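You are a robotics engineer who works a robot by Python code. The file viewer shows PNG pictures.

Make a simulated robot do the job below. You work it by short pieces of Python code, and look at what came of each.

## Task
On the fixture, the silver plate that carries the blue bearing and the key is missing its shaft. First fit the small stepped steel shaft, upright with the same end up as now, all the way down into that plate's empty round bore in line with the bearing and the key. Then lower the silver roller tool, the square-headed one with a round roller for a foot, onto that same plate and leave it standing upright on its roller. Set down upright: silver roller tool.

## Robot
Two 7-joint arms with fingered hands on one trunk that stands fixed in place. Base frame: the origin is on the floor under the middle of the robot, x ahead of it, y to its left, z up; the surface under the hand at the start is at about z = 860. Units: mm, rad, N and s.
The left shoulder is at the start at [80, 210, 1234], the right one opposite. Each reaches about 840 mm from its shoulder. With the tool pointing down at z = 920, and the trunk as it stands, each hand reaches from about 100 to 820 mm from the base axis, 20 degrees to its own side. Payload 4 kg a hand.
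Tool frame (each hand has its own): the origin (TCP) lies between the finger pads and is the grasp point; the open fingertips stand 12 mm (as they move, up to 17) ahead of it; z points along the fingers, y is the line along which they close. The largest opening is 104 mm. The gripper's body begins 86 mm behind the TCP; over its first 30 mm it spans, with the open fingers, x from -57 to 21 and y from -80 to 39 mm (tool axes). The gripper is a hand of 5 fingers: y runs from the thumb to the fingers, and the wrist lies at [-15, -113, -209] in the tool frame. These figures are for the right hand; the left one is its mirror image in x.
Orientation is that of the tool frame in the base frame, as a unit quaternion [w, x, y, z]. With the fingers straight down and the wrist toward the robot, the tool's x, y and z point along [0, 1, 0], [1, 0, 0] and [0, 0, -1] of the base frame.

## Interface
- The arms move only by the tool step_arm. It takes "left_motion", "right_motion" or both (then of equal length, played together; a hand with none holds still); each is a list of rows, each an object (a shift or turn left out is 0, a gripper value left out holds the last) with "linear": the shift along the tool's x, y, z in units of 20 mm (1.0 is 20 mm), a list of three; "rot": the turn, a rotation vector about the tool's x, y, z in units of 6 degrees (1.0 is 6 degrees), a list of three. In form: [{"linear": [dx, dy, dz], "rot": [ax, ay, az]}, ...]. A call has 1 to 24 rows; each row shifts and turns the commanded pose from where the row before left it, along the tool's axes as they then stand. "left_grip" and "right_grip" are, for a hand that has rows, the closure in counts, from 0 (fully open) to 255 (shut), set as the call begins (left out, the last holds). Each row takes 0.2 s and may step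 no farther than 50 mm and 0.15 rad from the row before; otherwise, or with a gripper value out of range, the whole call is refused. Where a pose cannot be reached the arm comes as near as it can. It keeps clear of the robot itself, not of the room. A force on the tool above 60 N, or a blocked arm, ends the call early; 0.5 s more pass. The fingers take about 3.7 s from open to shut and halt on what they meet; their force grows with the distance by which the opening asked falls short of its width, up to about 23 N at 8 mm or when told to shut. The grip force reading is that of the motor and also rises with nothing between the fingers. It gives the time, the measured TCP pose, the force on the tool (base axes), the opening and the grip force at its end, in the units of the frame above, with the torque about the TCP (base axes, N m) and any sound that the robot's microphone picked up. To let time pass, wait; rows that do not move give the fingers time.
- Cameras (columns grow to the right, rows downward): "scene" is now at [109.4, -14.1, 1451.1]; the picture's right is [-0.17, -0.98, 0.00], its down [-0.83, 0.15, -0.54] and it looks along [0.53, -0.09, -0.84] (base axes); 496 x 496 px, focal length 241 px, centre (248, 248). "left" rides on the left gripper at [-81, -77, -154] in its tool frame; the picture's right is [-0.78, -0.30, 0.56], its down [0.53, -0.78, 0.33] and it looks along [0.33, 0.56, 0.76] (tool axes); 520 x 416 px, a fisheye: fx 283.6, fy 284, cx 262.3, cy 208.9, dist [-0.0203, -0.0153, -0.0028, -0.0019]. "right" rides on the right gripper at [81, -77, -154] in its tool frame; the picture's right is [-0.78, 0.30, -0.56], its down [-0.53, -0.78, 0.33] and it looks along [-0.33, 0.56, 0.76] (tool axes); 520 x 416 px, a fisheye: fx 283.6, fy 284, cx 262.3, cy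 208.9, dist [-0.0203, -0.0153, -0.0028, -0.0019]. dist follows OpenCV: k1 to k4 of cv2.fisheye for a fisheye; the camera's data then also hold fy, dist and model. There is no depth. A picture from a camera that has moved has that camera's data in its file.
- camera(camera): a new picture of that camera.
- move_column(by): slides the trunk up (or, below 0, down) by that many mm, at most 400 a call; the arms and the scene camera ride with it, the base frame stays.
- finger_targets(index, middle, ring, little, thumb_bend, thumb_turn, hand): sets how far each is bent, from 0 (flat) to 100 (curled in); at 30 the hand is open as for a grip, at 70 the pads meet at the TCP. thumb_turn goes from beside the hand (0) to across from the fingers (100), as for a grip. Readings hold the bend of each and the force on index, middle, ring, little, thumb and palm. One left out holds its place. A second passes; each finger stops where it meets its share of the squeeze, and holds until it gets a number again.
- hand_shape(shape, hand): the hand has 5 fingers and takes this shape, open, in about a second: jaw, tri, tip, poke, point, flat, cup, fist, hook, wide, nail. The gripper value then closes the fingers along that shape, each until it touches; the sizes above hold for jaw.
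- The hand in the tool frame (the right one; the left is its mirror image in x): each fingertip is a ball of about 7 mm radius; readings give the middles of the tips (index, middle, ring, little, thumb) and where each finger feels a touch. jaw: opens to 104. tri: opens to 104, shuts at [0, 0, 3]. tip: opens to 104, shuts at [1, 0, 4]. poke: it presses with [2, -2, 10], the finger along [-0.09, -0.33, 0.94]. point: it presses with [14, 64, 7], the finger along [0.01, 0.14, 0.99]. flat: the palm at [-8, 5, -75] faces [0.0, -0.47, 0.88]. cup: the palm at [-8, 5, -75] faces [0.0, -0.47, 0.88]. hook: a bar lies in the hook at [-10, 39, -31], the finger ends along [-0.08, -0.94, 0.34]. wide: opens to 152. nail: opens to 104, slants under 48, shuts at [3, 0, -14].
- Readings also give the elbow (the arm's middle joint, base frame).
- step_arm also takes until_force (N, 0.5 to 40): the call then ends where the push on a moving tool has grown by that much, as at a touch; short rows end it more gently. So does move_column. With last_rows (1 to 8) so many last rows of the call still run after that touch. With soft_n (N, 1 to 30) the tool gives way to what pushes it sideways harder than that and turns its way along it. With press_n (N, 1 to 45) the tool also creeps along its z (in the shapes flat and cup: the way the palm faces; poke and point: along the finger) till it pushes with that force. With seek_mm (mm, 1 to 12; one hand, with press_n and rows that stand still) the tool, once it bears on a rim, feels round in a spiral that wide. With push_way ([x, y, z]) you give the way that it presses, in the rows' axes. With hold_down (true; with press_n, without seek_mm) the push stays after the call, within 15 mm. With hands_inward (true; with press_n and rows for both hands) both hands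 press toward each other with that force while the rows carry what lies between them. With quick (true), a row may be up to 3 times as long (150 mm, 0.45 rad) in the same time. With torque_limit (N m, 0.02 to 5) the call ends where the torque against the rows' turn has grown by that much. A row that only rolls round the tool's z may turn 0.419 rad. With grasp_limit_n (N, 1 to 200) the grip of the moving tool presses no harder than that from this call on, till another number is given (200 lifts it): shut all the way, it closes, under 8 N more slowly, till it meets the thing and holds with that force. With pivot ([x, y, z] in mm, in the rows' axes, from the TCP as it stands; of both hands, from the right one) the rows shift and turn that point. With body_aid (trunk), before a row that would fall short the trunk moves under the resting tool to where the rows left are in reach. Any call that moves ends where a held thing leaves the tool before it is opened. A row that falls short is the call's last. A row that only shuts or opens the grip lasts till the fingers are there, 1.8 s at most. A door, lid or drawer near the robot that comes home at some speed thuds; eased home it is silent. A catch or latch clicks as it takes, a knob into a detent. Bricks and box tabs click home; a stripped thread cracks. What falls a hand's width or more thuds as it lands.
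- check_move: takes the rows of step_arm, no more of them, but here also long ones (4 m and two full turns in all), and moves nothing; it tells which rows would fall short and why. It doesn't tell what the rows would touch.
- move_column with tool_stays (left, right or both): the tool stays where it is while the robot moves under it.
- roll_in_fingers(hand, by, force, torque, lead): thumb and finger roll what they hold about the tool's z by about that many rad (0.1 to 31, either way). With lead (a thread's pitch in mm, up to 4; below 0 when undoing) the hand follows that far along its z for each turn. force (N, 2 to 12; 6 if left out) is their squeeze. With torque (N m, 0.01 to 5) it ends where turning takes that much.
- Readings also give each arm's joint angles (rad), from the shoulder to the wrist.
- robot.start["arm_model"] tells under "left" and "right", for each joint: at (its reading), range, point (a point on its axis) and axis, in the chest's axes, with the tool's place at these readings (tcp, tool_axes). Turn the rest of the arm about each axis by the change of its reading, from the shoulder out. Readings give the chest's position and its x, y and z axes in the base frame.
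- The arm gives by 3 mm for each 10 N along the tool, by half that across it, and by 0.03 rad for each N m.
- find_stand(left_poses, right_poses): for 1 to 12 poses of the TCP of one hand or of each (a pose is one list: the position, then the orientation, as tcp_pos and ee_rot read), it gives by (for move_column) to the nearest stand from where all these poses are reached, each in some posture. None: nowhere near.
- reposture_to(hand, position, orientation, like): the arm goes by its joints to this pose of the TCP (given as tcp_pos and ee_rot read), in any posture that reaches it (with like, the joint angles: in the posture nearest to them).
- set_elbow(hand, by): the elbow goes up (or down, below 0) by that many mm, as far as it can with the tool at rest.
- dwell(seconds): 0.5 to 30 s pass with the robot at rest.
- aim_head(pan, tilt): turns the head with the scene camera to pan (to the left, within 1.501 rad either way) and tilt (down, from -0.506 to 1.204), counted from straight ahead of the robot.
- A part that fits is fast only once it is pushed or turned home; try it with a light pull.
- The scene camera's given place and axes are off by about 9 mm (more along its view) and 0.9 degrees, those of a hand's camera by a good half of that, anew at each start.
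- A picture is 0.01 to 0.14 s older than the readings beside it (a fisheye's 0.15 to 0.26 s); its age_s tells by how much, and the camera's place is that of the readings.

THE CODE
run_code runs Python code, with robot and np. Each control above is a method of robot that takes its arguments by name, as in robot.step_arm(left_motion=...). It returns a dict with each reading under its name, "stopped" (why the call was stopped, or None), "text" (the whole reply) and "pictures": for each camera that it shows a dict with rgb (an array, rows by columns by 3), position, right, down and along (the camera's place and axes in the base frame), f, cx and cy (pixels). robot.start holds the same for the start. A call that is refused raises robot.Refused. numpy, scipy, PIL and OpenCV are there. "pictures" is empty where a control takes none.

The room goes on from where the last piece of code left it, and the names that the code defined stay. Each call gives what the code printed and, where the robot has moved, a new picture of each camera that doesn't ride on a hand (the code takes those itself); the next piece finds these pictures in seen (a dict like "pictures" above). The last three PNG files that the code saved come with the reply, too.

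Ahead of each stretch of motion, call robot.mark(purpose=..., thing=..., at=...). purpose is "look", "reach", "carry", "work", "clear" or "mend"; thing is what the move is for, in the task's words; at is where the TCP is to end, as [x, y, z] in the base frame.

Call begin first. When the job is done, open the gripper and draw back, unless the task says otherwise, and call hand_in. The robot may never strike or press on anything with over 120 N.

Request:
begin()

```text
The code runs in /workdir/runs/start0.
time: 0.0
left_tcp_pos: [471.3, 97.3, 1161.9]
left_ee_rot: [-0.001, 0.707, 0.708, -0.001]
left_ft_force: [-1.3, 0.0, 0.0]
left_wrist_torque: [0.03, 0.0, 0.03]
left_grip_width: 103.6
left_grasp_force: 0.0
left_shape: jaw
left_bend: [30.0, 30.0, 30.0, 30.0, 30.0, 97.0]
left_finger forces: [0.0, 0.0, 0.1, 0.0, 0.0, 0.1]
left_fingertips: [[-6.1, 57.6, 3.4], [10.9, 59.2, 3.8], [27.6, 59.7, 0.2], [42.9, 57.2, -19.7], [0.5, -59.0, 1.7]]
left_joint angles: [0.508, 1.562, -1.004, 1.876, 1.066, -1.908, 1.114]
left_elbow: [333.2, 370.5, 1218.9]
right_tcp_pos: [496.6, -291.4, 1116.7]
right_ee_rot: [0.0, 0.707, 0.707, 0.0]
right_ft_force: [0.1, 0.4, 0.1]
right_wrist_torque: [-0.01, 0.01, -0.01]
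right_grip_width: 103.8
right_grasp_force: 0.0
right_shape: jaw
right_bend: [30.0, 30.0, 30.0, 30.0, 30.0, 97.0]
right_finger forces: [0.0, 0.1, 0.2, 0.1, 0.0, 0.0]
right_fingertips: [[6.5, 57.5, 4.0], [-10.4, 58.9, 4.1], [-28.1, 58.0, 0.2], [-43.2, 57.3, -18.8], [0.2, -58.8, 1.9]]
right_joint angles: [0.887, 1.122, -0.712, 1.852, 0.846, -1.874, 0.372]
right_elbow: [239.0, -422.9, 1089.7]
trunk travel left (down, up): [-609.0, 231.0]
chest position: [3.2, -0.3, 1233.6]
chest axes: [[1.0, -0.0002, -0.0027], [0.0002, 1.0, 0.0005], [0.0027, -0.0005, 1.0]]
head pan, tilt: [-0.176, 0.998]
at 0 s; pictures: scene
```

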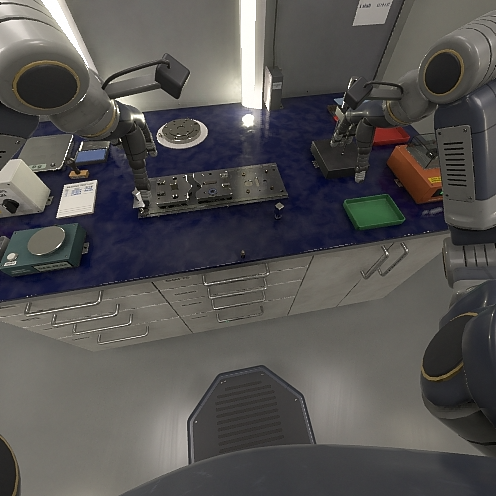

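```python
from PIL import Image
import cv2, json
print(robot.start.keys())
pics={}
for c in ['scene','left','right']:
    r=robot.camera(camera=c)
    p=r['pictures'][c]; pics[c]=p
    print(c,{k:v for k,v in p.items() if k!='rgb'})
def save(rgb,name,box=None,s=1):
    im=Image.fromarray(np.asarray(rgb).astype(np.uint8))
    if box: im=im.crop(box)
    im=im.resize((int(im.width*s),int(im.height*s)),Image.BICUBIC)
    im.save(name)
save(pics['scene']['rgb'],'s.png',(120,130,320,280),5)
save(pics['left']['rgb'],'l.png',None,2)
save(pics['right']['rgb'],'r.png',None,2)
print(robot.start['arm_model'])
```

```text
dict_keys(['stopped', 'text', 'time', 'left_tcp_pos', 'left_ee_rot', 'left_ft_force', 'left_wrist_torque', 'left_grip_width', 'left_grasp_force', 'left_shape', 'left_bend', 'left_finger forces', 'left_fingertips', 'left_joint angles', 'left_elbow', 'right_tcp_pos', 'right_ee_rot', 'right_ft_force', 'right_wrist_torque', 'right_grip_width', 'right_grasp_force', 'right_shape', 'right_bend', 'right_finger forces', 'right_fingertips', 'right_joint angles', 'right_elbow', 'trunk travel left (down, up)', 'chest position', 'chest axes', 'head pan, tilt', 'pictures', 'arm_model'])
scene {'position': array([ 109.4,  -14.1, 1451.1]), 'right': array([-0.1748, -0.9846,  0.    ]), 'down': array([-0.8295,  0.1473, -0.5387]), 'along': array([ 0.5304, -0.0942, -0.8425]), 'f': 240.6, 'cx': 248.0, 'cy': 248.0, 'age_s': 0.123}
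left {'position': array([ 393.9,   15.3, 1316.8]), 'right': array([-0.2952, -0.7766, -0.5565]), 'down': array([-0.7773,  0.534 , -0.3328]), 'along': array([ 0.5556,  0.3343, -0.7613]), 'f': 283.6, 'cx': 262.3, 'cy': 208.9, 'fy': 284.0, 'dist': array([-0.0203, -0.0153, -0.0028, -0.0019]), 'model': 'fisheye', 'age_s': 0.183}
right {'position': array([ 420.4, -209.6, 1270.7]), 'right': array([ 0.2973, -0.7761,  0.5562]), 'down': array([-0.7771, -0.5351, -0.3314]), 'along': array([ 0.5548, -0.3337, -0.7622]), 'f': 283.6, 'cx': 262.3, 'cy': 208.9, 'fy': 284.0, 'dist': array([-0.0203, -0.0153, -0.0028, -0.0019]), 'model': 'fisheye', 'age_s': 0.192}
{'left': {'at': [0.50859, 1.5612, -1.00356, 1.87605, 1.06675, -1.90799, 1.11335], 'range': [[-1.8675, 1.8675], [-1.15192, 2.16421], [-2.56563, 2.56563], [0.03491, 2.56563], [-2.86234, 2.86234], [-2.00713, 2.00713], [-3.00197, 3.00197]], 'point': [[76.4, 210.6, 70.2], [76.6, 210.6, 0.2], [155.2, 254.4, -0.5], [330.4, 371.3, -12.8], [323.9, 285.2, 33.6], [350.9, 112.6, 138.9], [393.2, 112.6, 83.2]], 'axis': [[-0.0027, 0.0005, 1.0], [0.487, -0.8734, 0.0017], [-0.8734, -0.4869, 0.0074], [0.2569, -0.4736, -0.8425], [-0.1321, 0.8463, -0.516], [-0.7142, -0.4422, -0.5425], [-0.605, 0.0002, 0.7963]], 'slides': [False, False, False, False, False, False, False], 'tcp': [465.2, 97.5, -69.9], 'tool_axes': [[-0.0004, 1.0, -0.0006], [1.0, 0.0004, 0.0039], [0.0039, -0.0006, -1.0]]}, 'right': {'at': [0.88593, 1.12155, -0.71279, 1.8511, 0.84701, -1.87448, 0.37106], 'range': [[-1.8675, 1.8675], [-1.15192, 2.16421], [-2.56563, 2.56563], [0.03491, 2.56563], [-2.86234, 2.86234], [-2.00713, 2.00713], [-3.00197, 3.00197]], 'point': [[76.4, -209.4, 70.4], [76.6, -209.4, 0.4], [128.0, -272.2, -38.5], [233.7, -422.0, -143.0], [269.3, -376.2, -63.9], [376.8, -305.6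, 94.4], [419.1, -305.6, 38.7]], 'axis': [[0.0027, -0.0005, -1.0], [-0.7746, -0.6325, -0.0018], [0.5709, -0.6979, -0.4325], [-0.408, -0.6982, 0.5882], [0.5267, 0.3463, 0.7763], [0.2887, -0.9319, 0.2198], [0.6054, -0.0002, -0.7959]], 'slides': [False, False, False, False, False, False, False], 'tcp': [491.2, -290.6, -114.3], 'tool_axes': [[-0.0001, 1.0, -0.0003], [1.0, 0.0001, 0.0045], [0.0045, -0.0003, -1.0]]}}
at 0 s; pictures: s.png, l.png, r.png
```

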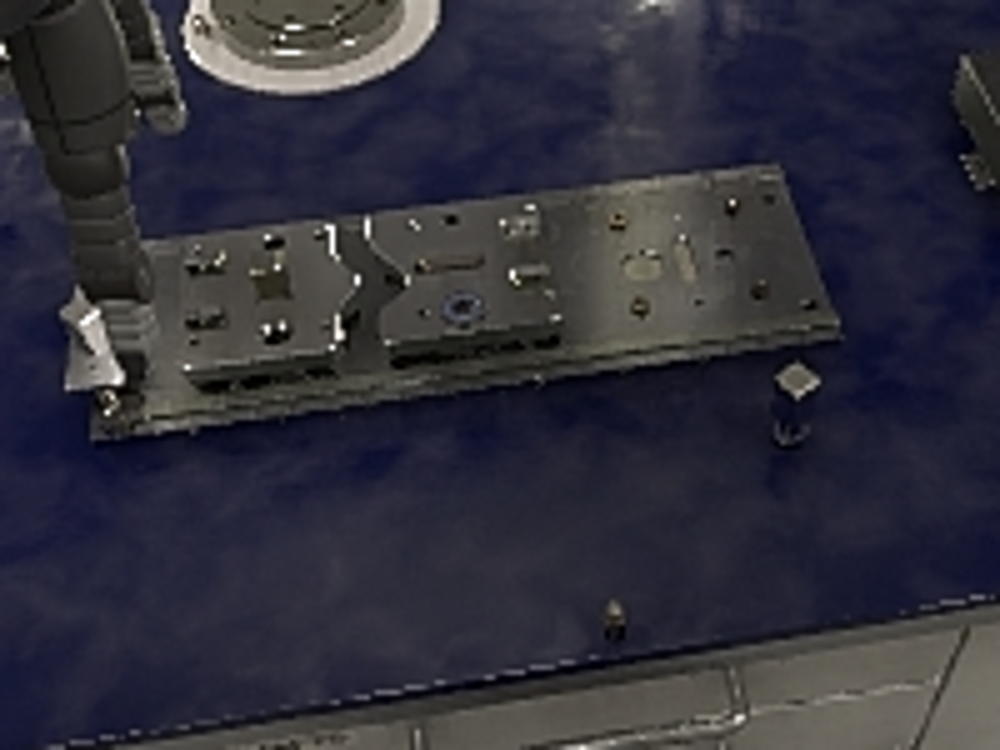

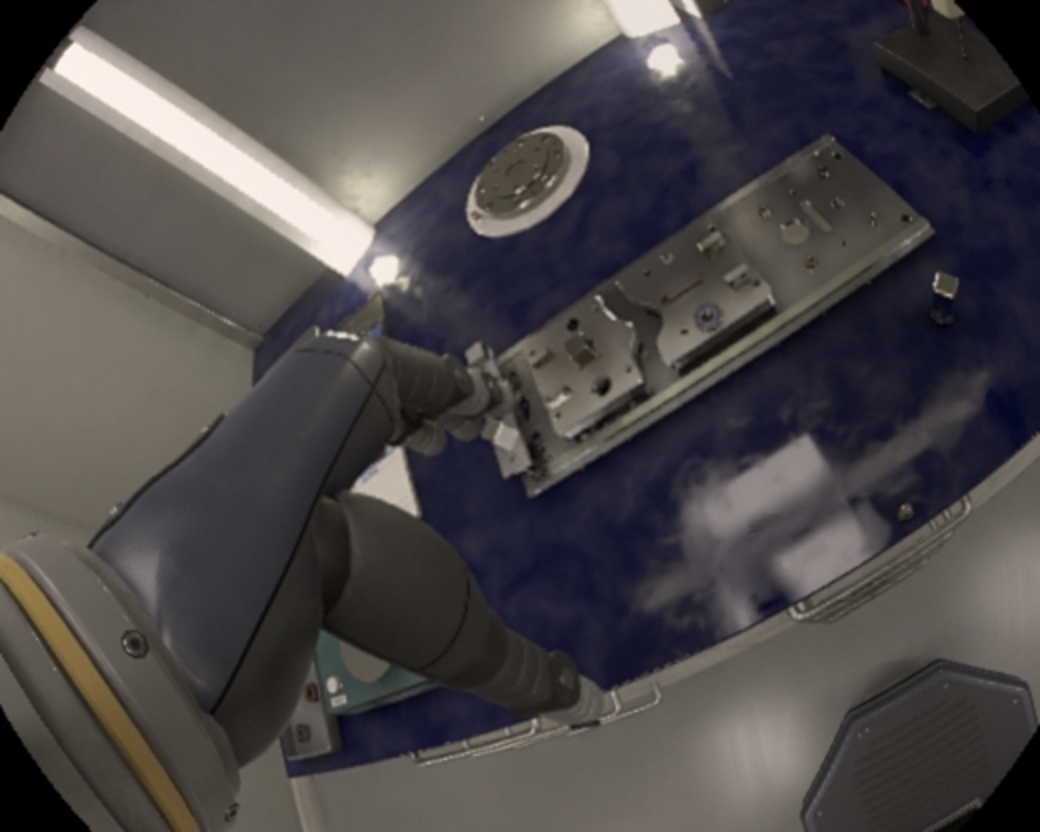

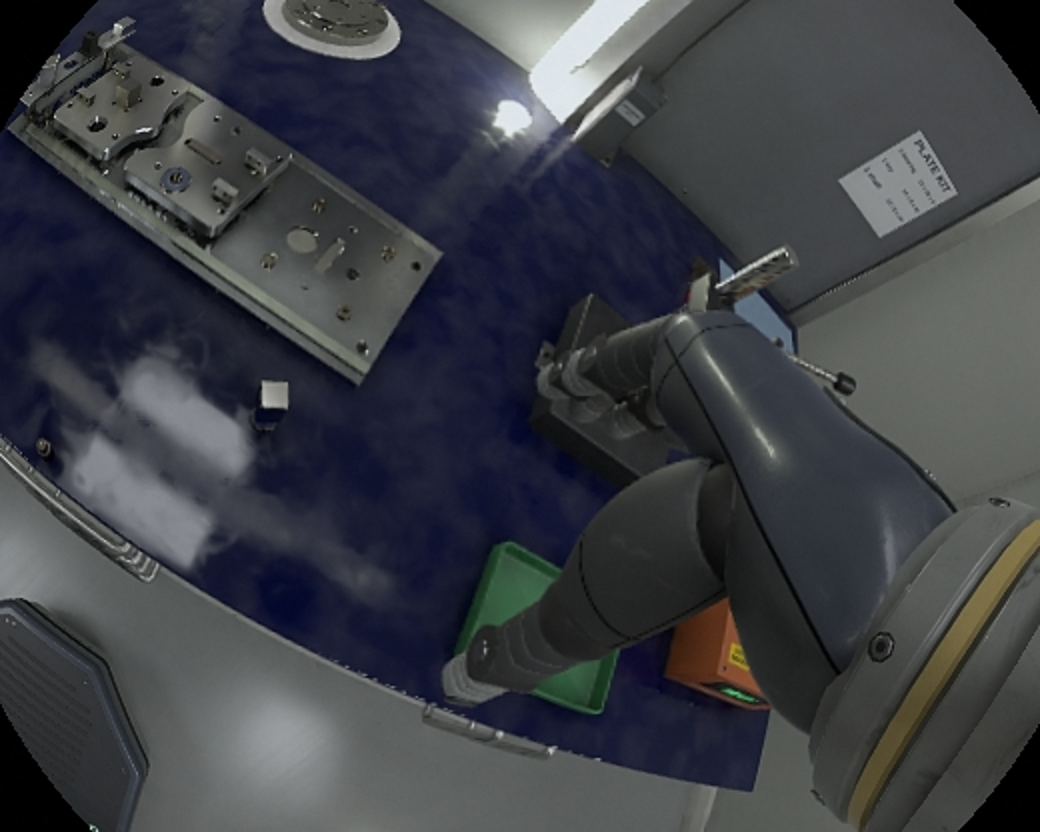

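```python
from scipy.spatial.transform import Rotation as Rot
def grab(c,n=6):
    acc=[];p=None
    for i in range(n):
        p=robot.camera(camera=c)['pictures'][c]; acc.append(np.asarray(p['rgb']).astype(float))
    p=dict(p); p['rgb']=np.mean(acc,0); p['sd']=np.std(acc,0).mean()
    return p
def ray(p,u,v):
    if p.get('model')=='fisheye':
        K=np.array([[p['f'],0,p['cx']],[0,p['fy'],p['cy']],[0,0,1.]])
        x,y=cv2.fisheye.undistortPoints(np.array([[[u,v]]],float),K,np.array(p['dist'],float))[0,0]
    else:
        x,y=(u-p['cx'])/p['f'],(v-p['cy'])/p['f']
    d=x*np.array(p['right'])+y*np.array(p['down'])+np.array(p['along'])
    return np.array(p['position'],float),d/np.linalg.norm(d)
def proj(p,X):
    X=np.atleast_2d(np.array(X,float))-p['position']
    x,y,z=X@p['right'],X@p['down'],X@p['along']
    if p.get('model')=='fisheye':
        r=np.hypot(x,y); th=np.arctan2(r,z); k=p['dist']
        td=th*(1+k[0]*th**2+k[1]*th**4+k[2]*th**6+k[3]*th**8)
        return np.stack([p['cx']+p['f']*td*x/r,p['cy']+p['fy']*td*y/r],-1)
    return np.stack([p['cx']+p['f']*x/z,p['cy']+p['f']*y/z],-1)
def onz(p,u,v,z):
    o,d=ray(p,u,v); return o+d*(z-o[2])/d[2]
def tri(obs):
    A=np.zeros((3,3));b=np.zeros(3);R=[]
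    for p,u,v in obs:
        o,d=ray(p,u,v);M=np.eye(3)-np.outer(d,d);A+=M;b+=M@o;R.append((o,M))
    X=np.linalg.solve(A,b)
    return X.round(1),[round(float(np.linalg.norm(M@(X-o))),1) for o,M in R]
def zoom(p,name,box,s,gam=0.75,grid=10):
    from PIL import ImageDraw
    a=(np.clip(np.asarray(p['rgb'])/255,0,1)**gam*255)
    im=Image.fromarray(a.astype(np.uint8)).crop(box)
    im=im.resize((int(im.width*s),int(im.height*s)),Image.LANCZOS)
    d=ImageDraw.Draw(im)
    for u in range(-(-box[0]//grid)*grid,box[2],grid):
        x=(u-box[0]+.5)*s; d.line([x,0,x,8],fill='yellow'); d.text((x+2,8),str(u),fill='yellow')
    for v in range(-(-box[1]//grid)*grid,box[3],grid):
        y=(v-box[1]+.5)*s; d.line([0,y,8,y],fill='yellow'); d.text((10,y-5),str(v),fill='yellow')
    if name: im.save(name)
    return im
P0={c:grab(c) for c in ['scene','left','right']}
print([P0[c]['sd'] for c in P0])
zoom(P0['left'],'l.png',(290,95,400,195),9)
zoom(P0['right'],'r.png',(50,35,160,135),9)
zoom(P0['right'],'n.png',(410,55,490,125),10)
```

```text
[np.float64(0.6601952980312553), np.float64(2.4966966887076114), np.float64(3.7713141181090046)]
at 0 s; pictures: l.png, r.png, n.png
```

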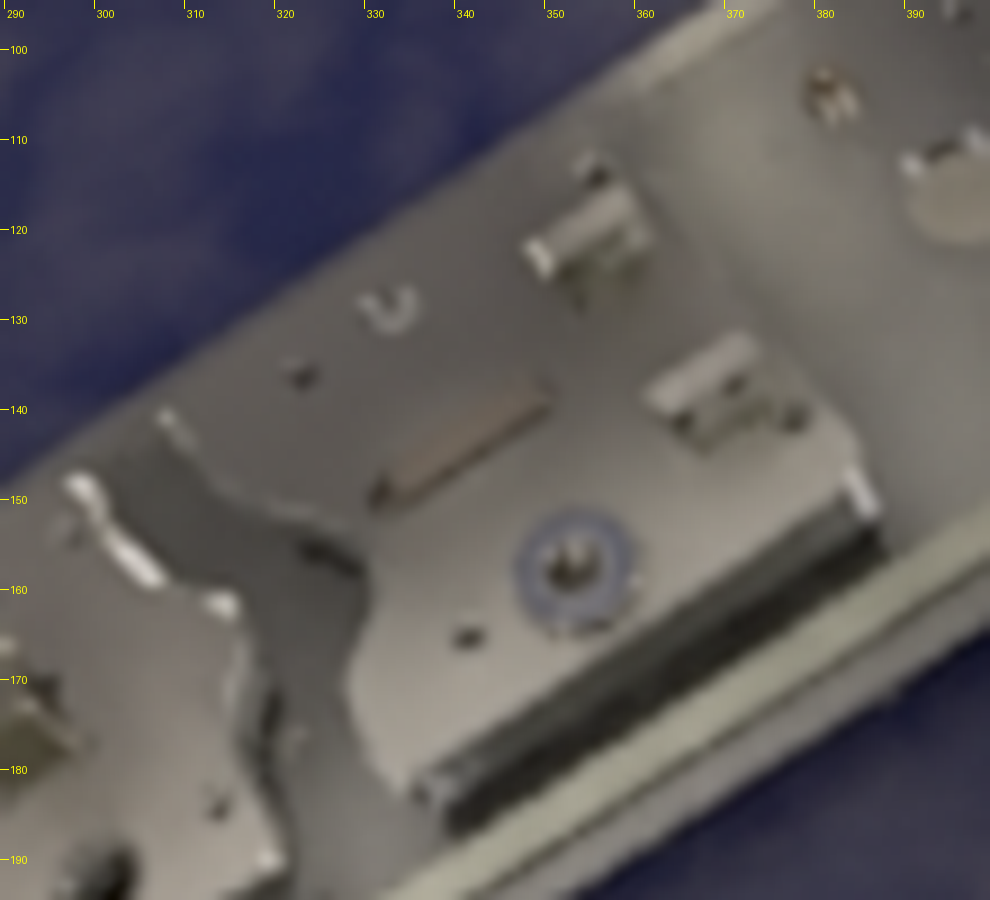

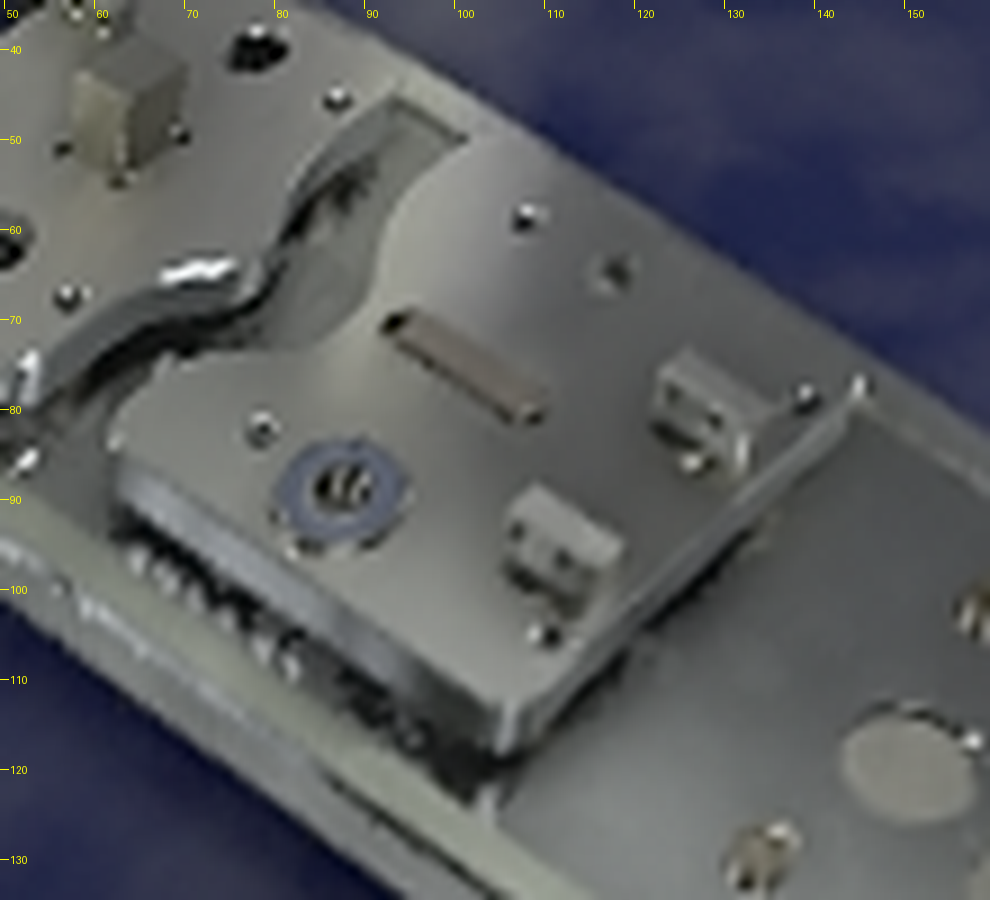

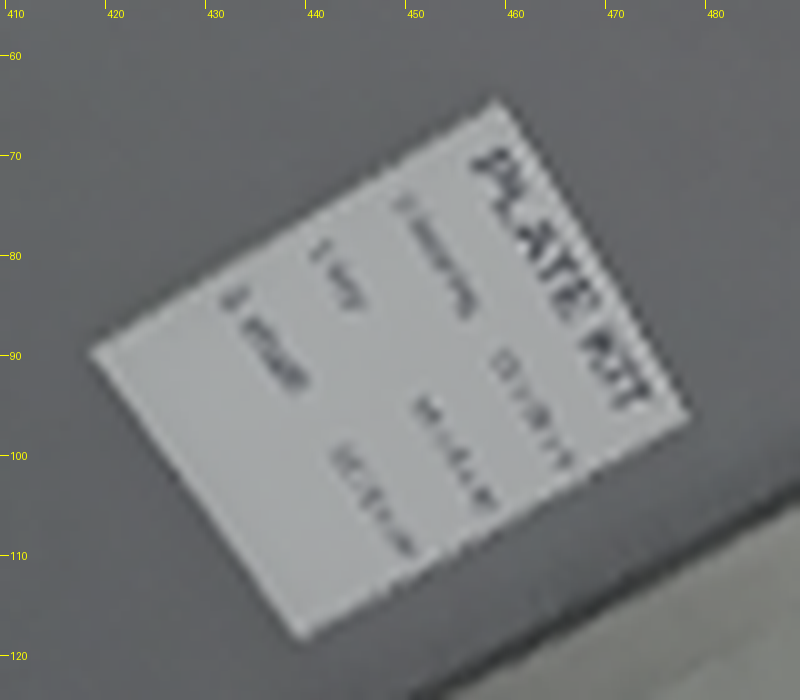

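```python
P0={c:grab(c,16) for c in ['scene','left','right']}
def mont(ims,name):
    W=sum(i.width for i in ims);H=max(i.height for i in ims)
    m=Image.new('RGB',(W,H));x=0
    for i in ims: m.paste(i,(x,0));x+=i.width
    m.save(name)
mont([zoom(P0['scene'],None,(230,240,255,270),16,grid=5),zoom(P0['left'],None,(440,240,465,270),16,grid=5),zoom(P0['right'],None,(10,210,35,240),16,grid=5)],'a.png')
mont([zoom(P0['scene'],None,(265,195,295,235),14,grid=5),zoom(P0['left'],None,(458,130,488,170),14,grid=5),zoom(P0['right'],None,(120,183,150,223),14,grid=5)],'b.png')
zoom(P0['scene'],'c.png',(180,155,250,215),14,grid=5)
```

```text
at 0 s; pictures: a.png, b.png, c.png
```

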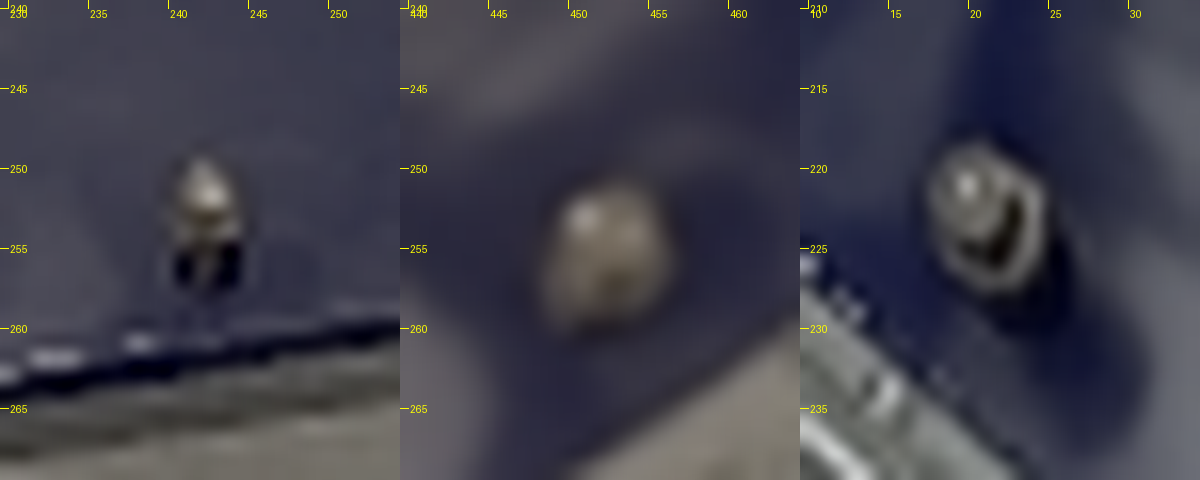

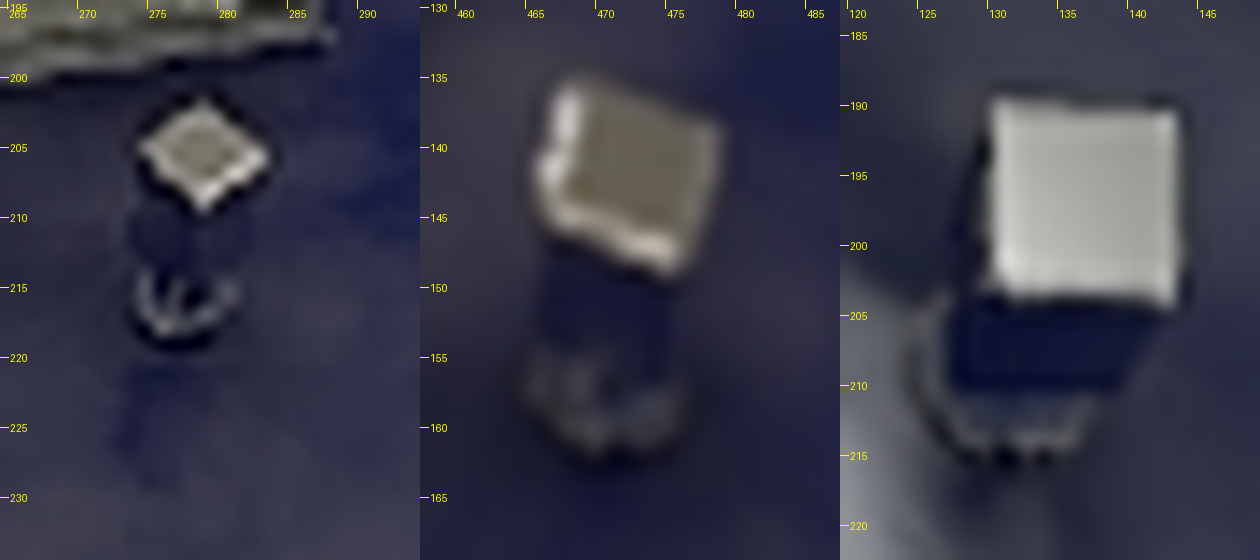

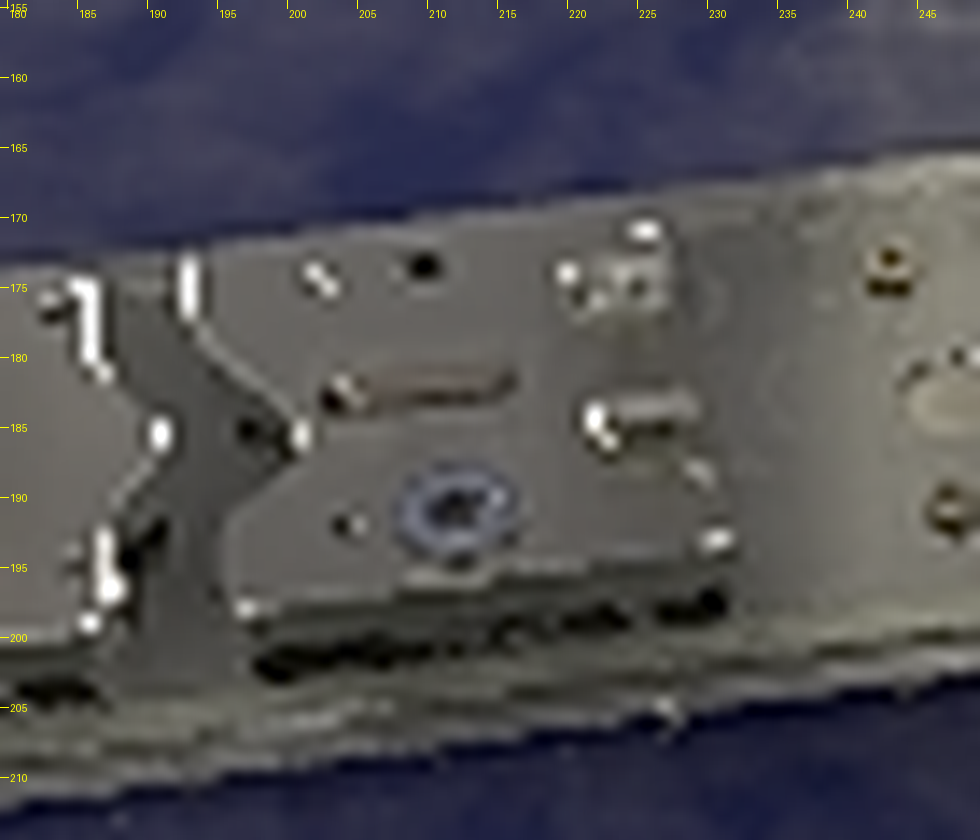

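```python
S,L,R=P0['scene'],P0['left'],P0['right']
F={'bearing':[(212,190.8),(353.6,158),(87.5,88.8)],
'bore':[(209.8,173.5),(332.8,128.3),(117.8,64.8)],
'h1':[(202.4,174.5),(323,136.3),(108,58.5)],
'h2':[(204.2,192),(341.5,165.3),(78.5,82.2)],
'h3':[(225.6,171.2),(355.7,113.6),(139,78.7)],
'h4':[(229.5,188.2),(377.8,141),(109.8,105)],
'shafttop':[(242.3,251.5),(453,254.5),(20,221.3)],
'tooltop':[(279,205.5),(472.2,141.7),(136.8,197)],
'key':[(209.7,182.2),(341,144),(101,75)]}
for k,v in F.items():
    print(k,tri([(p,*q) for p,q in zip([S,L,R],v)]),tri([(p,*q) for p,q in zip([L,R],v[1:])]))
for q in [(130.3,189.6),(143.6,190.3),(143.5,204.2),(130.2,203.2)]: print(onz(R,*q,915))
for q in [(467,134.7),(479,138.3),(476,149),(465.5,145)]: print(onz(L,*q,915))
for q in [(274.3,205),(279,201.6),(283.7,205.7),(279,209.5)]: print(onz(S,*q,915))
zoom(S,'a.png',(340,0,410,40),14)
zoom(S,'b.png',(45,170,115,230),14)
zoom(R,'n.png',(410,55,490,125),10).rotate(58,Image.BICUBIC).save('n.png')
```

```text
bearing (array([ 6.888e+02, -5.000e-01,  8.957e+02]), [4.6, 7.6, 3.9]) (array([6.916e+02, 7.000e-01, 8.877e+02]), [5.3, 5.3])
bore (array([774.6,  -1.2, 893.8]), [4.5, 6.4, 2.7]) (array([ 7.771e+02, -5.000e-01,  8.878e+02]), [4.2, 4.2])
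h1 (array([771.5,  24. , 895.8]), [4.5, 7.3, 3.4]) (array([774.2,  25.1, 889.6]), [5.0, 5.0])
h2 (array([691.8,  25.2, 892.6]), [4.0, 7.0, 3.5]) (array([694.7,  27.1, 885. ]), [4.9, 4.9])
h3 (array([771. , -56.1, 897.2]), [5.7, 7.8, 3.5]) (array([773.8, -56.3, 890. ]), [5.1, 5.1])
h4 (array([687.1, -56.1, 898.1]), [5.2, 7.5, 3.1]) (array([691.5, -54.8, 887.5]), [4.5, 4.5])
shafttop (array([455.2, -56.6, 883.2]), [4.2, 8.4, 4.9]) (array([455.5, -53.6, 871.1]), [5.7, 5.7])
tooltop (array([ 573.8, -187.1,  914.5]), [5.3, 9.1, 4.1]) (array([ 577.2, -187.6,  902. ]), [5.8, 5.8])
key (array([730.2,   3.5, 895.4]), [4.5, 7.1, 3.2]) (array([733.4,   4.9, 888. ]), [4.7, 4.7])
[ 581.53005845 -175.13570775  915.        ]
[ 591.82827222 -191.16597702  915.        ]
[ 574.52277136 -201.47635364  915.        ]
[ 565.02155859 -185.38701222  915.        ]
[ 580.42302529 -181.48295208  915.        ]
[ 562.70378492 -194.64362814  915.        ]
[ 551.67176251 -176.26842047  915.        ]
[ 567.89231698 -165.94355442  915.        ]
[ 583.22551629 -178.00844529  915.        ]
[ 594.1386659  -195.16882571  915.        ]
[ 575.6062996  -204.93535346  915.        ]
[ 563.49546455 -187.50570749  915.        ]
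at 0 s; pictures: a.png, b.png, n.png
```

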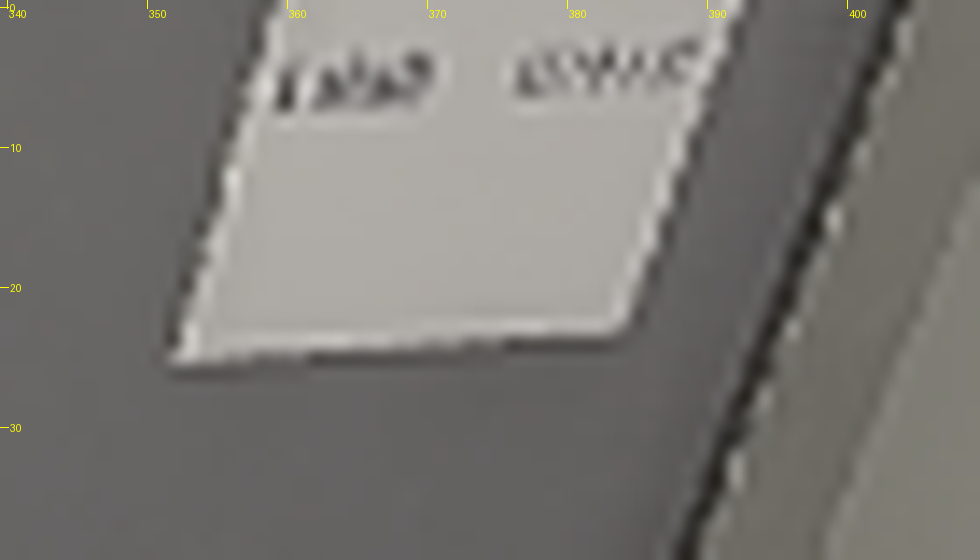

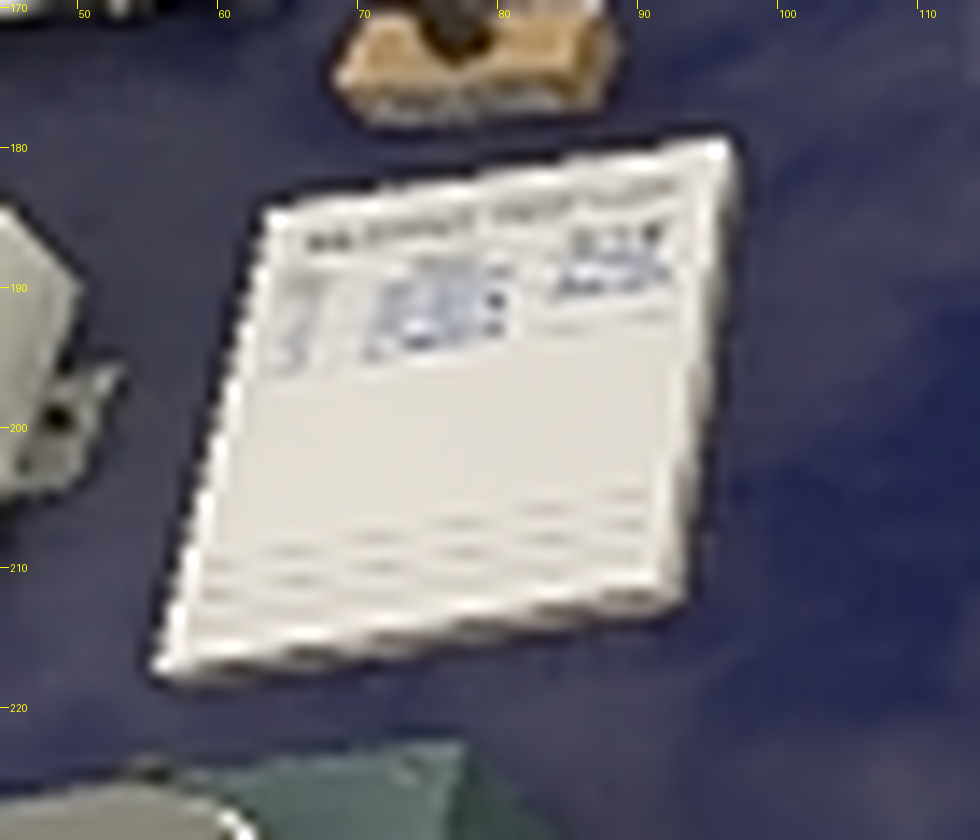

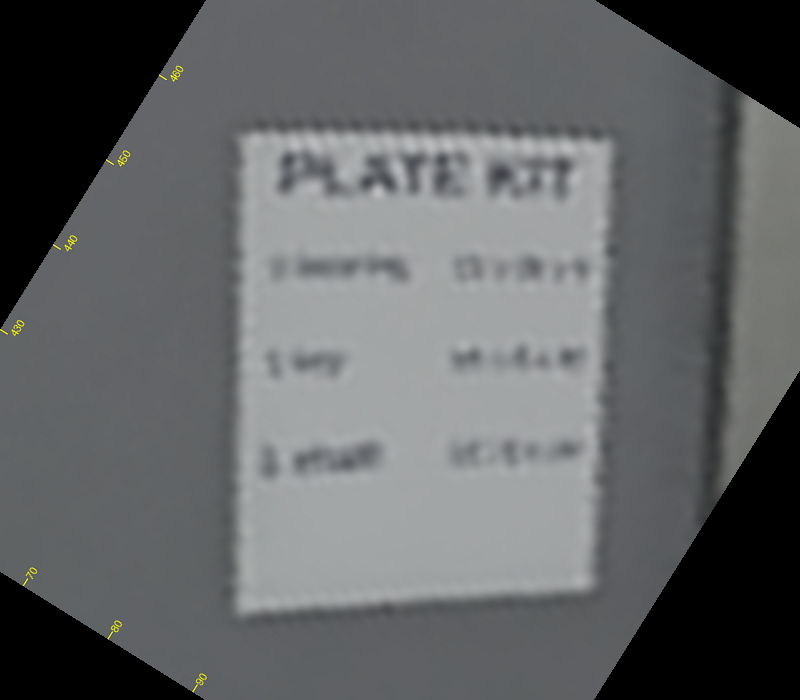

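```python
np.set_printoptions(suppress=True,precision=3)
R0=np.array([[0,1,0],[1,0,0],[0,0,-1.]]).T
def ori(yaw=0,pitch=0,side=0):
    # pitch>0: fingers point away from the wrist side (about tool x); side: about tool y
    return Rot.from_euler('z',yaw,degrees=True).as_matrix()@R0@Rot.from_euler('x',-pitch,degrees=True).as_matrix()@Rot.from_euler('y',side,degrees=True).as_matrix()
def quat(M):
    q=Rot.from_matrix(M).as_quat(); return [float(q[3]),float(q[0]),float(q[1]),float(q[2])]
def mat(q): return Rot.from_quat([q[1],q[2],q[3],q[0]]).as_matrix()
print(ori(0,15,0))
for a in [(9,0,0),(10,3,0),(10,5,0),(10,8,0),(10,10,0),(10,15,0),(10,20,0),(-15,0,15),(-20,0,20),(-25,0,25),(55,0,-30)]:
    M=ori(*a); T=np.array([775,-1,905.]); W=T+M@np.array([-15,-113,-209.])
    r=robot.find_stand(right_poses=[[*T,*quat(M)]])
    print(a,W.round(),np.hypot(W[0]-80,W[1]+210).round(),r['text'][:200])
```

```text
[[ 0.     0.966  0.259]
 [ 1.     0.     0.   ]
 [ 0.     0.259 -0.966]]
(9, 0, 0) [ 666.  -33. 1114.] 612.0 by: None
(10, 3, 0) [ 656.  -37. 1108.] 601.0 by: None
(10, 5, 0) [ 649.  -38. 1103.] 594.0 by: None
(10, 8, 0) [ 639.  -40. 1096.] 584.0 by: None
(10, 10, 0) [ 632.  -41. 1091.] 577.0 by: None
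(10, 15, 0) [ 617.  -44. 1078.] 562.0 by: -100.0
(10, 20, 0) [ 603.  -47. 1063.] 548.0 by: -100.0
(-15, 0, 15) [ 648.  -38. 1103.] 594.0 by: None
(-20, 0, 20) [ 640.  -43. 1096.] 584.0 by: None
(-25, 0, 25) [ 630.  -46. 1088.] 574.0 by: None
(55, 0, -30) [ 635.  -41. 1093.] 580.0 by: None
at 0 s; pictures: scene
```

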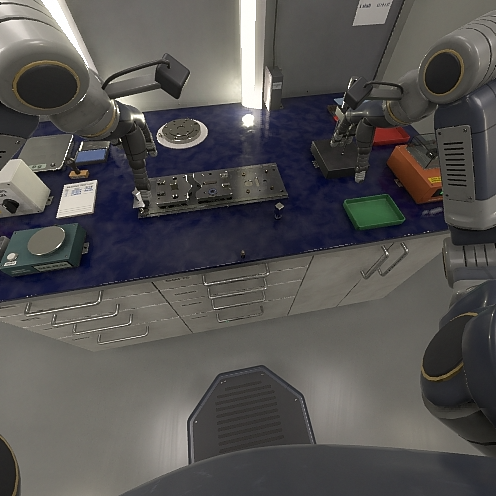

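```python
AM=robot.start['arm_model']
def fk(q,hand='right',chest=None):
    m=AM[hand]; Rm=np.eye(3); t=np.zeros(3); pts=[]
    for i in range(7):
        a=np.array(m['axis'][i]);a=a/np.linalg.norm(a);p=np.array(m['point'][i])
        pts.append(Rm@p+t)
        Q=Rot.from_rotvec(a*(q[i]-m['at'][i])).as_matrix()
        t=t+Rm@(p-Q@p); Rm=Rm@Q
    T=Rm@np.array(m['tcp'])+t; M=Rm@np.array(m['tool_axes']).T
    c=np.array(robot.start['chest position'] if chest is None else chest); C=np.array(robot.start['chest axes']).T
    return c+C@T,C@M,[c+C@p for p in pts]
print(fk(robot.start['right_joint angles']))
for q4 in [0.035,0.1,0.2,0.3,0.4,0.5,0.6,0.7,0.8,1.0]:
    q=list(AM['right']['at']);q[3]=q4;pts=fk(q)[2];print(q4,np.linalg.norm(pts[5]-pts[1]))
def rows_between(p0,M0,wps):
    rows=[]
    for p,M in wps:
        rows.append({'linear':[float(x) for x in M0.T@(np.array(p)-p0)/20],'rot':[float(x) for x in np.degrees(Rot.from_matrix(M0.T@M).as_rotvec())/6]})
        p0,M0=np.array(p,float),M
    return rows
p0=np.array(robot.start['right_tcp_pos']);M0=mat(robot.start['right_ee_rot'])
for pit in [0,6,8,10,12,15,20]:
    M=ori(12,pit)
    r=robot.check_move(right_motion=rows_between(p0,M0,[([455,-56,950],M),([455,-56,880],M),([455,-56,940],M),([775,-1,940],M),([775,-1,903],M)]))
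    print(pit,r['text'])
```

```text
(array([ 494.115, -291.495, 1118.374]), array([[ 0.002,  1.   ,  0.004],
       [ 1.   , -0.002,  0.   ],
       [ 0.   ,  0.004, -1.   ]]), [array([  79.748, -209.75 , 1303.689]), array([  79.759, -209.716, 1233.688]), array([ 130.986, -272.575, 1194.655]), array([ 236.249, -422.482, 1089.867]), array([ 271.997, -376.739, 1168.934]), array([ 379.769, -306.293, 1327.119]), array([ 422.045, -306.377, 1271.4  ])])
0.035 599.2611601647068
0.1 597.3057423511586
0.2 593.0665047733871
0.3 587.3449113932837
0.4 580.1552626371748
0.5 571.5155282837479
0.6 561.4473025625044
0.7 549.9757501931726
0.8 537.1295435006605
1.0 507.4449559670833
0 right hand would fall short: row 4, 5 (row 4: joint 4 at its end (1 is at the shoulder); short by 19.0 mm and 0.0 rad; no clear posture reaches the last pose from here; with body_aid the robot looks for a place from which the rows are in reach)
right fingertips at the last pose, as now bent (base frame): [[830.0, 17.0, 901.0], [834.0, 1.0, 900.0], [838.0, -16.0, 904.0], [839.0, -31.0, 923.0], [717.0, -13.0, 902.0]]
6 right hand would fall short: row 5 (row 5: joint 4 at its end (1 is at the shoulder); short by 25.0 mm and 0.0 rad; the last pose is in reach with the trunk moved by -50.0 mm; with body_aid the robot looks for a place from which the rows are in reach)
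right fingertips at the last pose, as now bent (base frame): [[830.0, 17.0, 907.0], [835.0, 1.0, 906.0], [838.0, -16.0, 910.0], [837.0, -31.0, 929.0], [717.0, -13.0, 896.0]]
8 every row is in reach
right fingertips at the last pose, as now bent (base frame): [[830.0, 17.0, 909.0], [835.0, 1.0, 908.0], [838.0, -16.0, 912.0], [836.0, -31.0, 931.0], [718.0, -13.0, 894.0]]
10 every row is in reach
right fingertips at the last pose, as now bent (base frame): [[829.0, 17.0, 911.0], [834.0, 1.0, 910.0], [837.0, -16.0, 914.0], [835.0, -32.0, 933.0], [718.0, -13.0, 892.0]]
12 every row is in reach
right fingertips at the last pose, as now bent (base frame): [[829.0, 17.0, 913.0], [834.0, 1.0, 912.0], [837.0, -16.0, 916.0], [834.0, -32.0, 934.0], [718.0, -13.0, 890.0]]
15 every row is in reach
right fingertips at the last pose, as now bent (base frame): [[829.0, 17.0, 916.0], [833.0, 1.0, 916.0], [836.0, -16.0, 919.0], [832.0, -32.0, 937.0], [719.0, -12.0, 887.0]]
20 every row is in reach
right fingertips at the last pose, as now bent (base frame): [[828.0, 17.0, 921.0], [832.0, 0.0, 920.0], [835.0, -16.0, 924.0], [829.0, -33.0, 941.0], [721.0, -12.0, 882.0]]
at 0 s; pictures: scene
```

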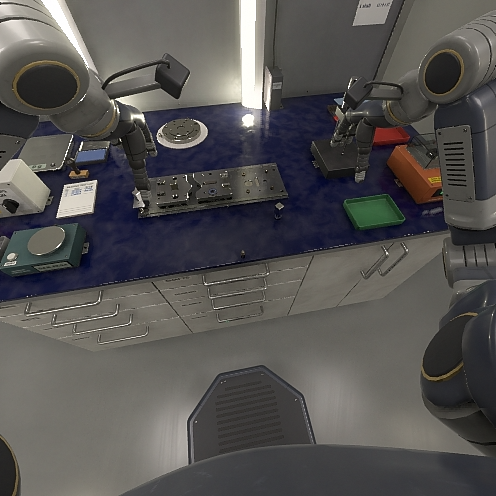

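```python
st=robot.start
def pose(r,h='right'): return np.array(r[h+'_tcp_pos'],float),mat(r[h+'_ee_rot'])
def show(r,h='right'):
    print('t',r['time'],'stopped',r['stopped'])
    for k in ['tcp_pos','ee_rot','ft_force','wrist_torque','grip_width','grasp_force','bend','finger forces','fingertips','joint angles','elbow']:
        print(' ',k,r.get(h+'_'+k))
    print('  chest',r.get('chest position'))
STATES=[st]; PP=[P0]
robot.mark(purpose='reach',thing='small stepped steel shaft',at=[455,-56,880])
st=robot.move_column(by=-120)
show(st);show(st,'left')
P1={c:grab(c,10) for c in ['scene','left','right']}; STATES.append(st); PP.append(P1)
save(P1['left']['rgb'],'l.png',None,2)
save(P1['right']['rgb'],'r.png',None,2)
```

```text
t 2.0 stopped None
  tcp_pos [495.5, -292.7, 998.0]
  ee_rot [-0.001, 0.707, 0.707, 0.0]
  ft_force [-0.9, -0.7, 0.1]
  wrist_torque [-0.01, -0.02, 0.01]
  grip_width 103.8
  grasp_force 0.1
  bend [30.0, 30.0, 30.0, 30.0, 30.0, 97.0]
  finger forces [0.0, 0.0, 0.0, 0.0, 0.0, 0.1]
  fingertips [[6.5, 57.5, 4.0], [-10.4, 58.9, 4.1], [-28.1, 58.0, 0.2], [-43.2, 57.3, -18.8], [0.2, -58.8, 1.9]]
  joint angles [0.885, 1.121, -0.71, 1.85, 0.845, -1.874, 0.37]
  elbow [237.6, -425.2, 970.6]
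  chest [3.3, -0.6, 1115.8]
t 2.0 stopped None
  tcp_pos [470.2, 96.4, 1041.6]
  ee_rot [-0.001, 0.707, 0.708, -0.001]
  ft_force [-0.7, 0.9, 0.1]
  wrist_torque [-0.01, -0.02, 0.0]
  grip_width 103.6
  grasp_force 0.0
  bend [30.0, 30.0, 30.0, 30.0, 30.0, 97.0]
  finger forces [0.1, 0.1, 0.0, 0.0, 0.1, 0.1]
  fingertips [[-6.1, 57.6, 3.4], [10.9, 59.2, 3.8], [27.6, 59.7, 0.2], [42.9, 57.2, -19.7], [0.5, -59.0, 1.7]]
  joint angles [0.506, 1.56, -1.005, 1.876, 1.066, -1.908, 1.114]
  elbow [334.9, 371.5, 1100.6]
  chest [3.3, -0.6, 1115.8]
at 2 s; pictures: scene, l.png, r.png
```

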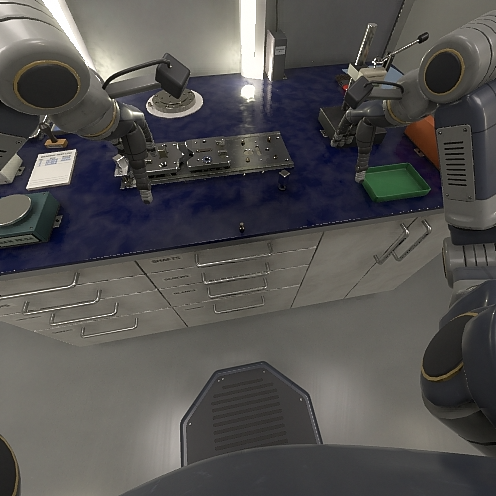

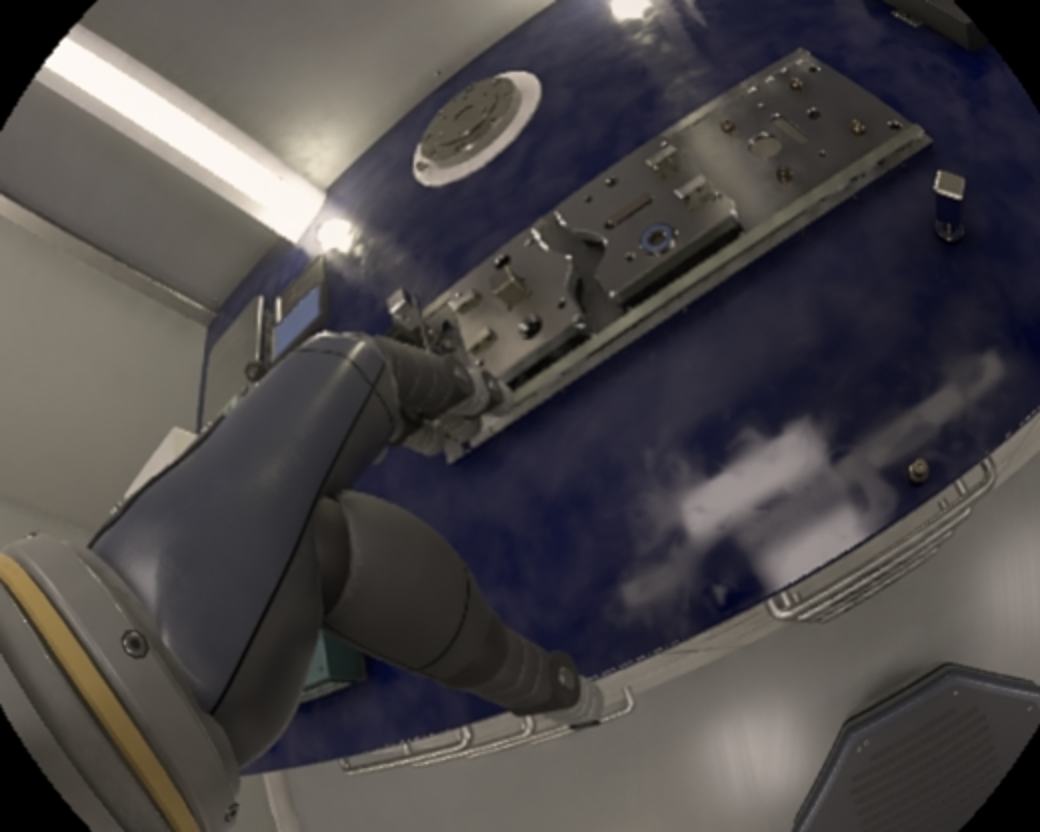

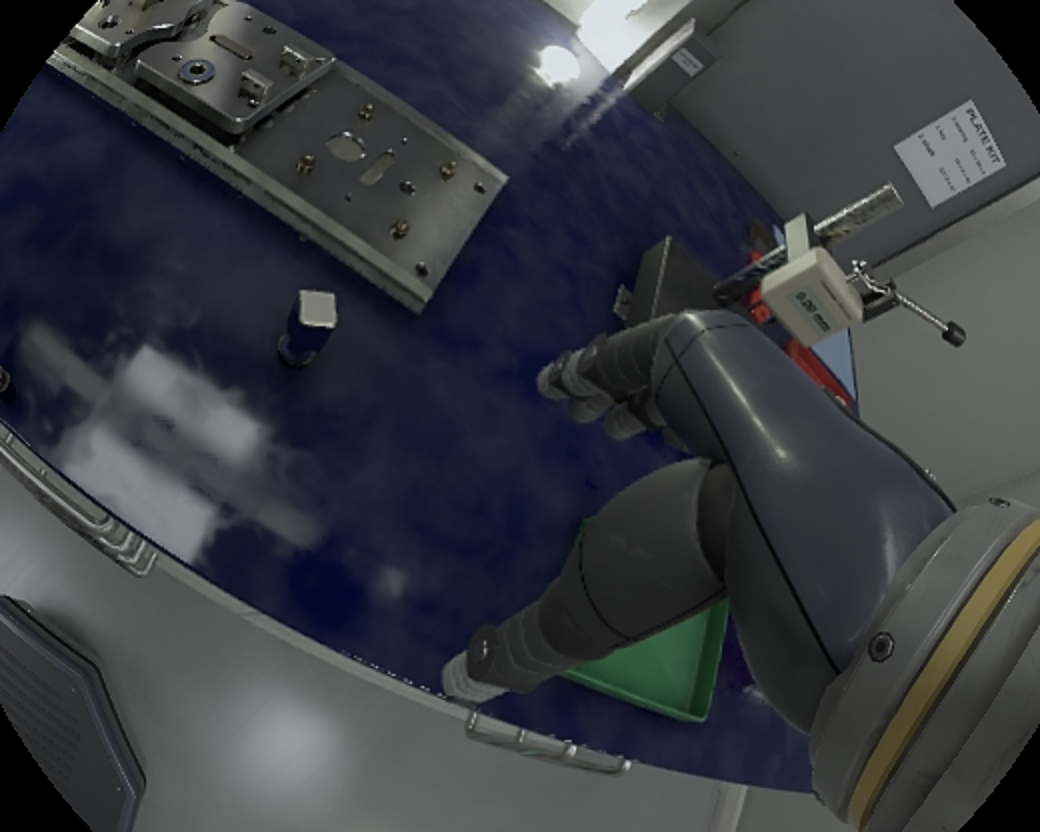

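```python
S,L,R=P1['scene'],P1['left'],P1['right']
mont([zoom(S,None,(230,212,255,242),16,grid=5),zoom(L,None,(447,220,472,250),16,grid=5),zoom(R,None,(440,40,510,110),7).rotate(58,Image.BICUBIC)],'a.png')
mont([zoom(S,None,(270,160,300,205),14,grid=5),zoom(L,None,(460,80,490,125),14,grid=5),zoom(R,None,(135,142,175,187),14,grid=5)],'b.png')
p,M=pose(st)
for t in st['right_fingertips']: print(proj(R,p+M@np.array(t)), 7*283.6/np.linalg.norm(p+M@np.array(t)-R['position']))
print(M.T@(R['position']-p))
mont([zoom(R,None,(260,160,320,220),10,grid=5),zoom(R,None,(210,300,270,360),10,grid=5)],'c.png')
```

```text
[[277.926 195.357]] 8.992493426781065
[[294.223 205.722]] 8.70147877176387
[[312.802 216.63 ]] 8.523246779377166
[[341.895 219.726]] 8.688887617814112
[[235.541 345.854]] 11.194404022930366
[  84.017  -76.517 -153.373]
at 2 s; pictures: a.png, b.png, c.png
```

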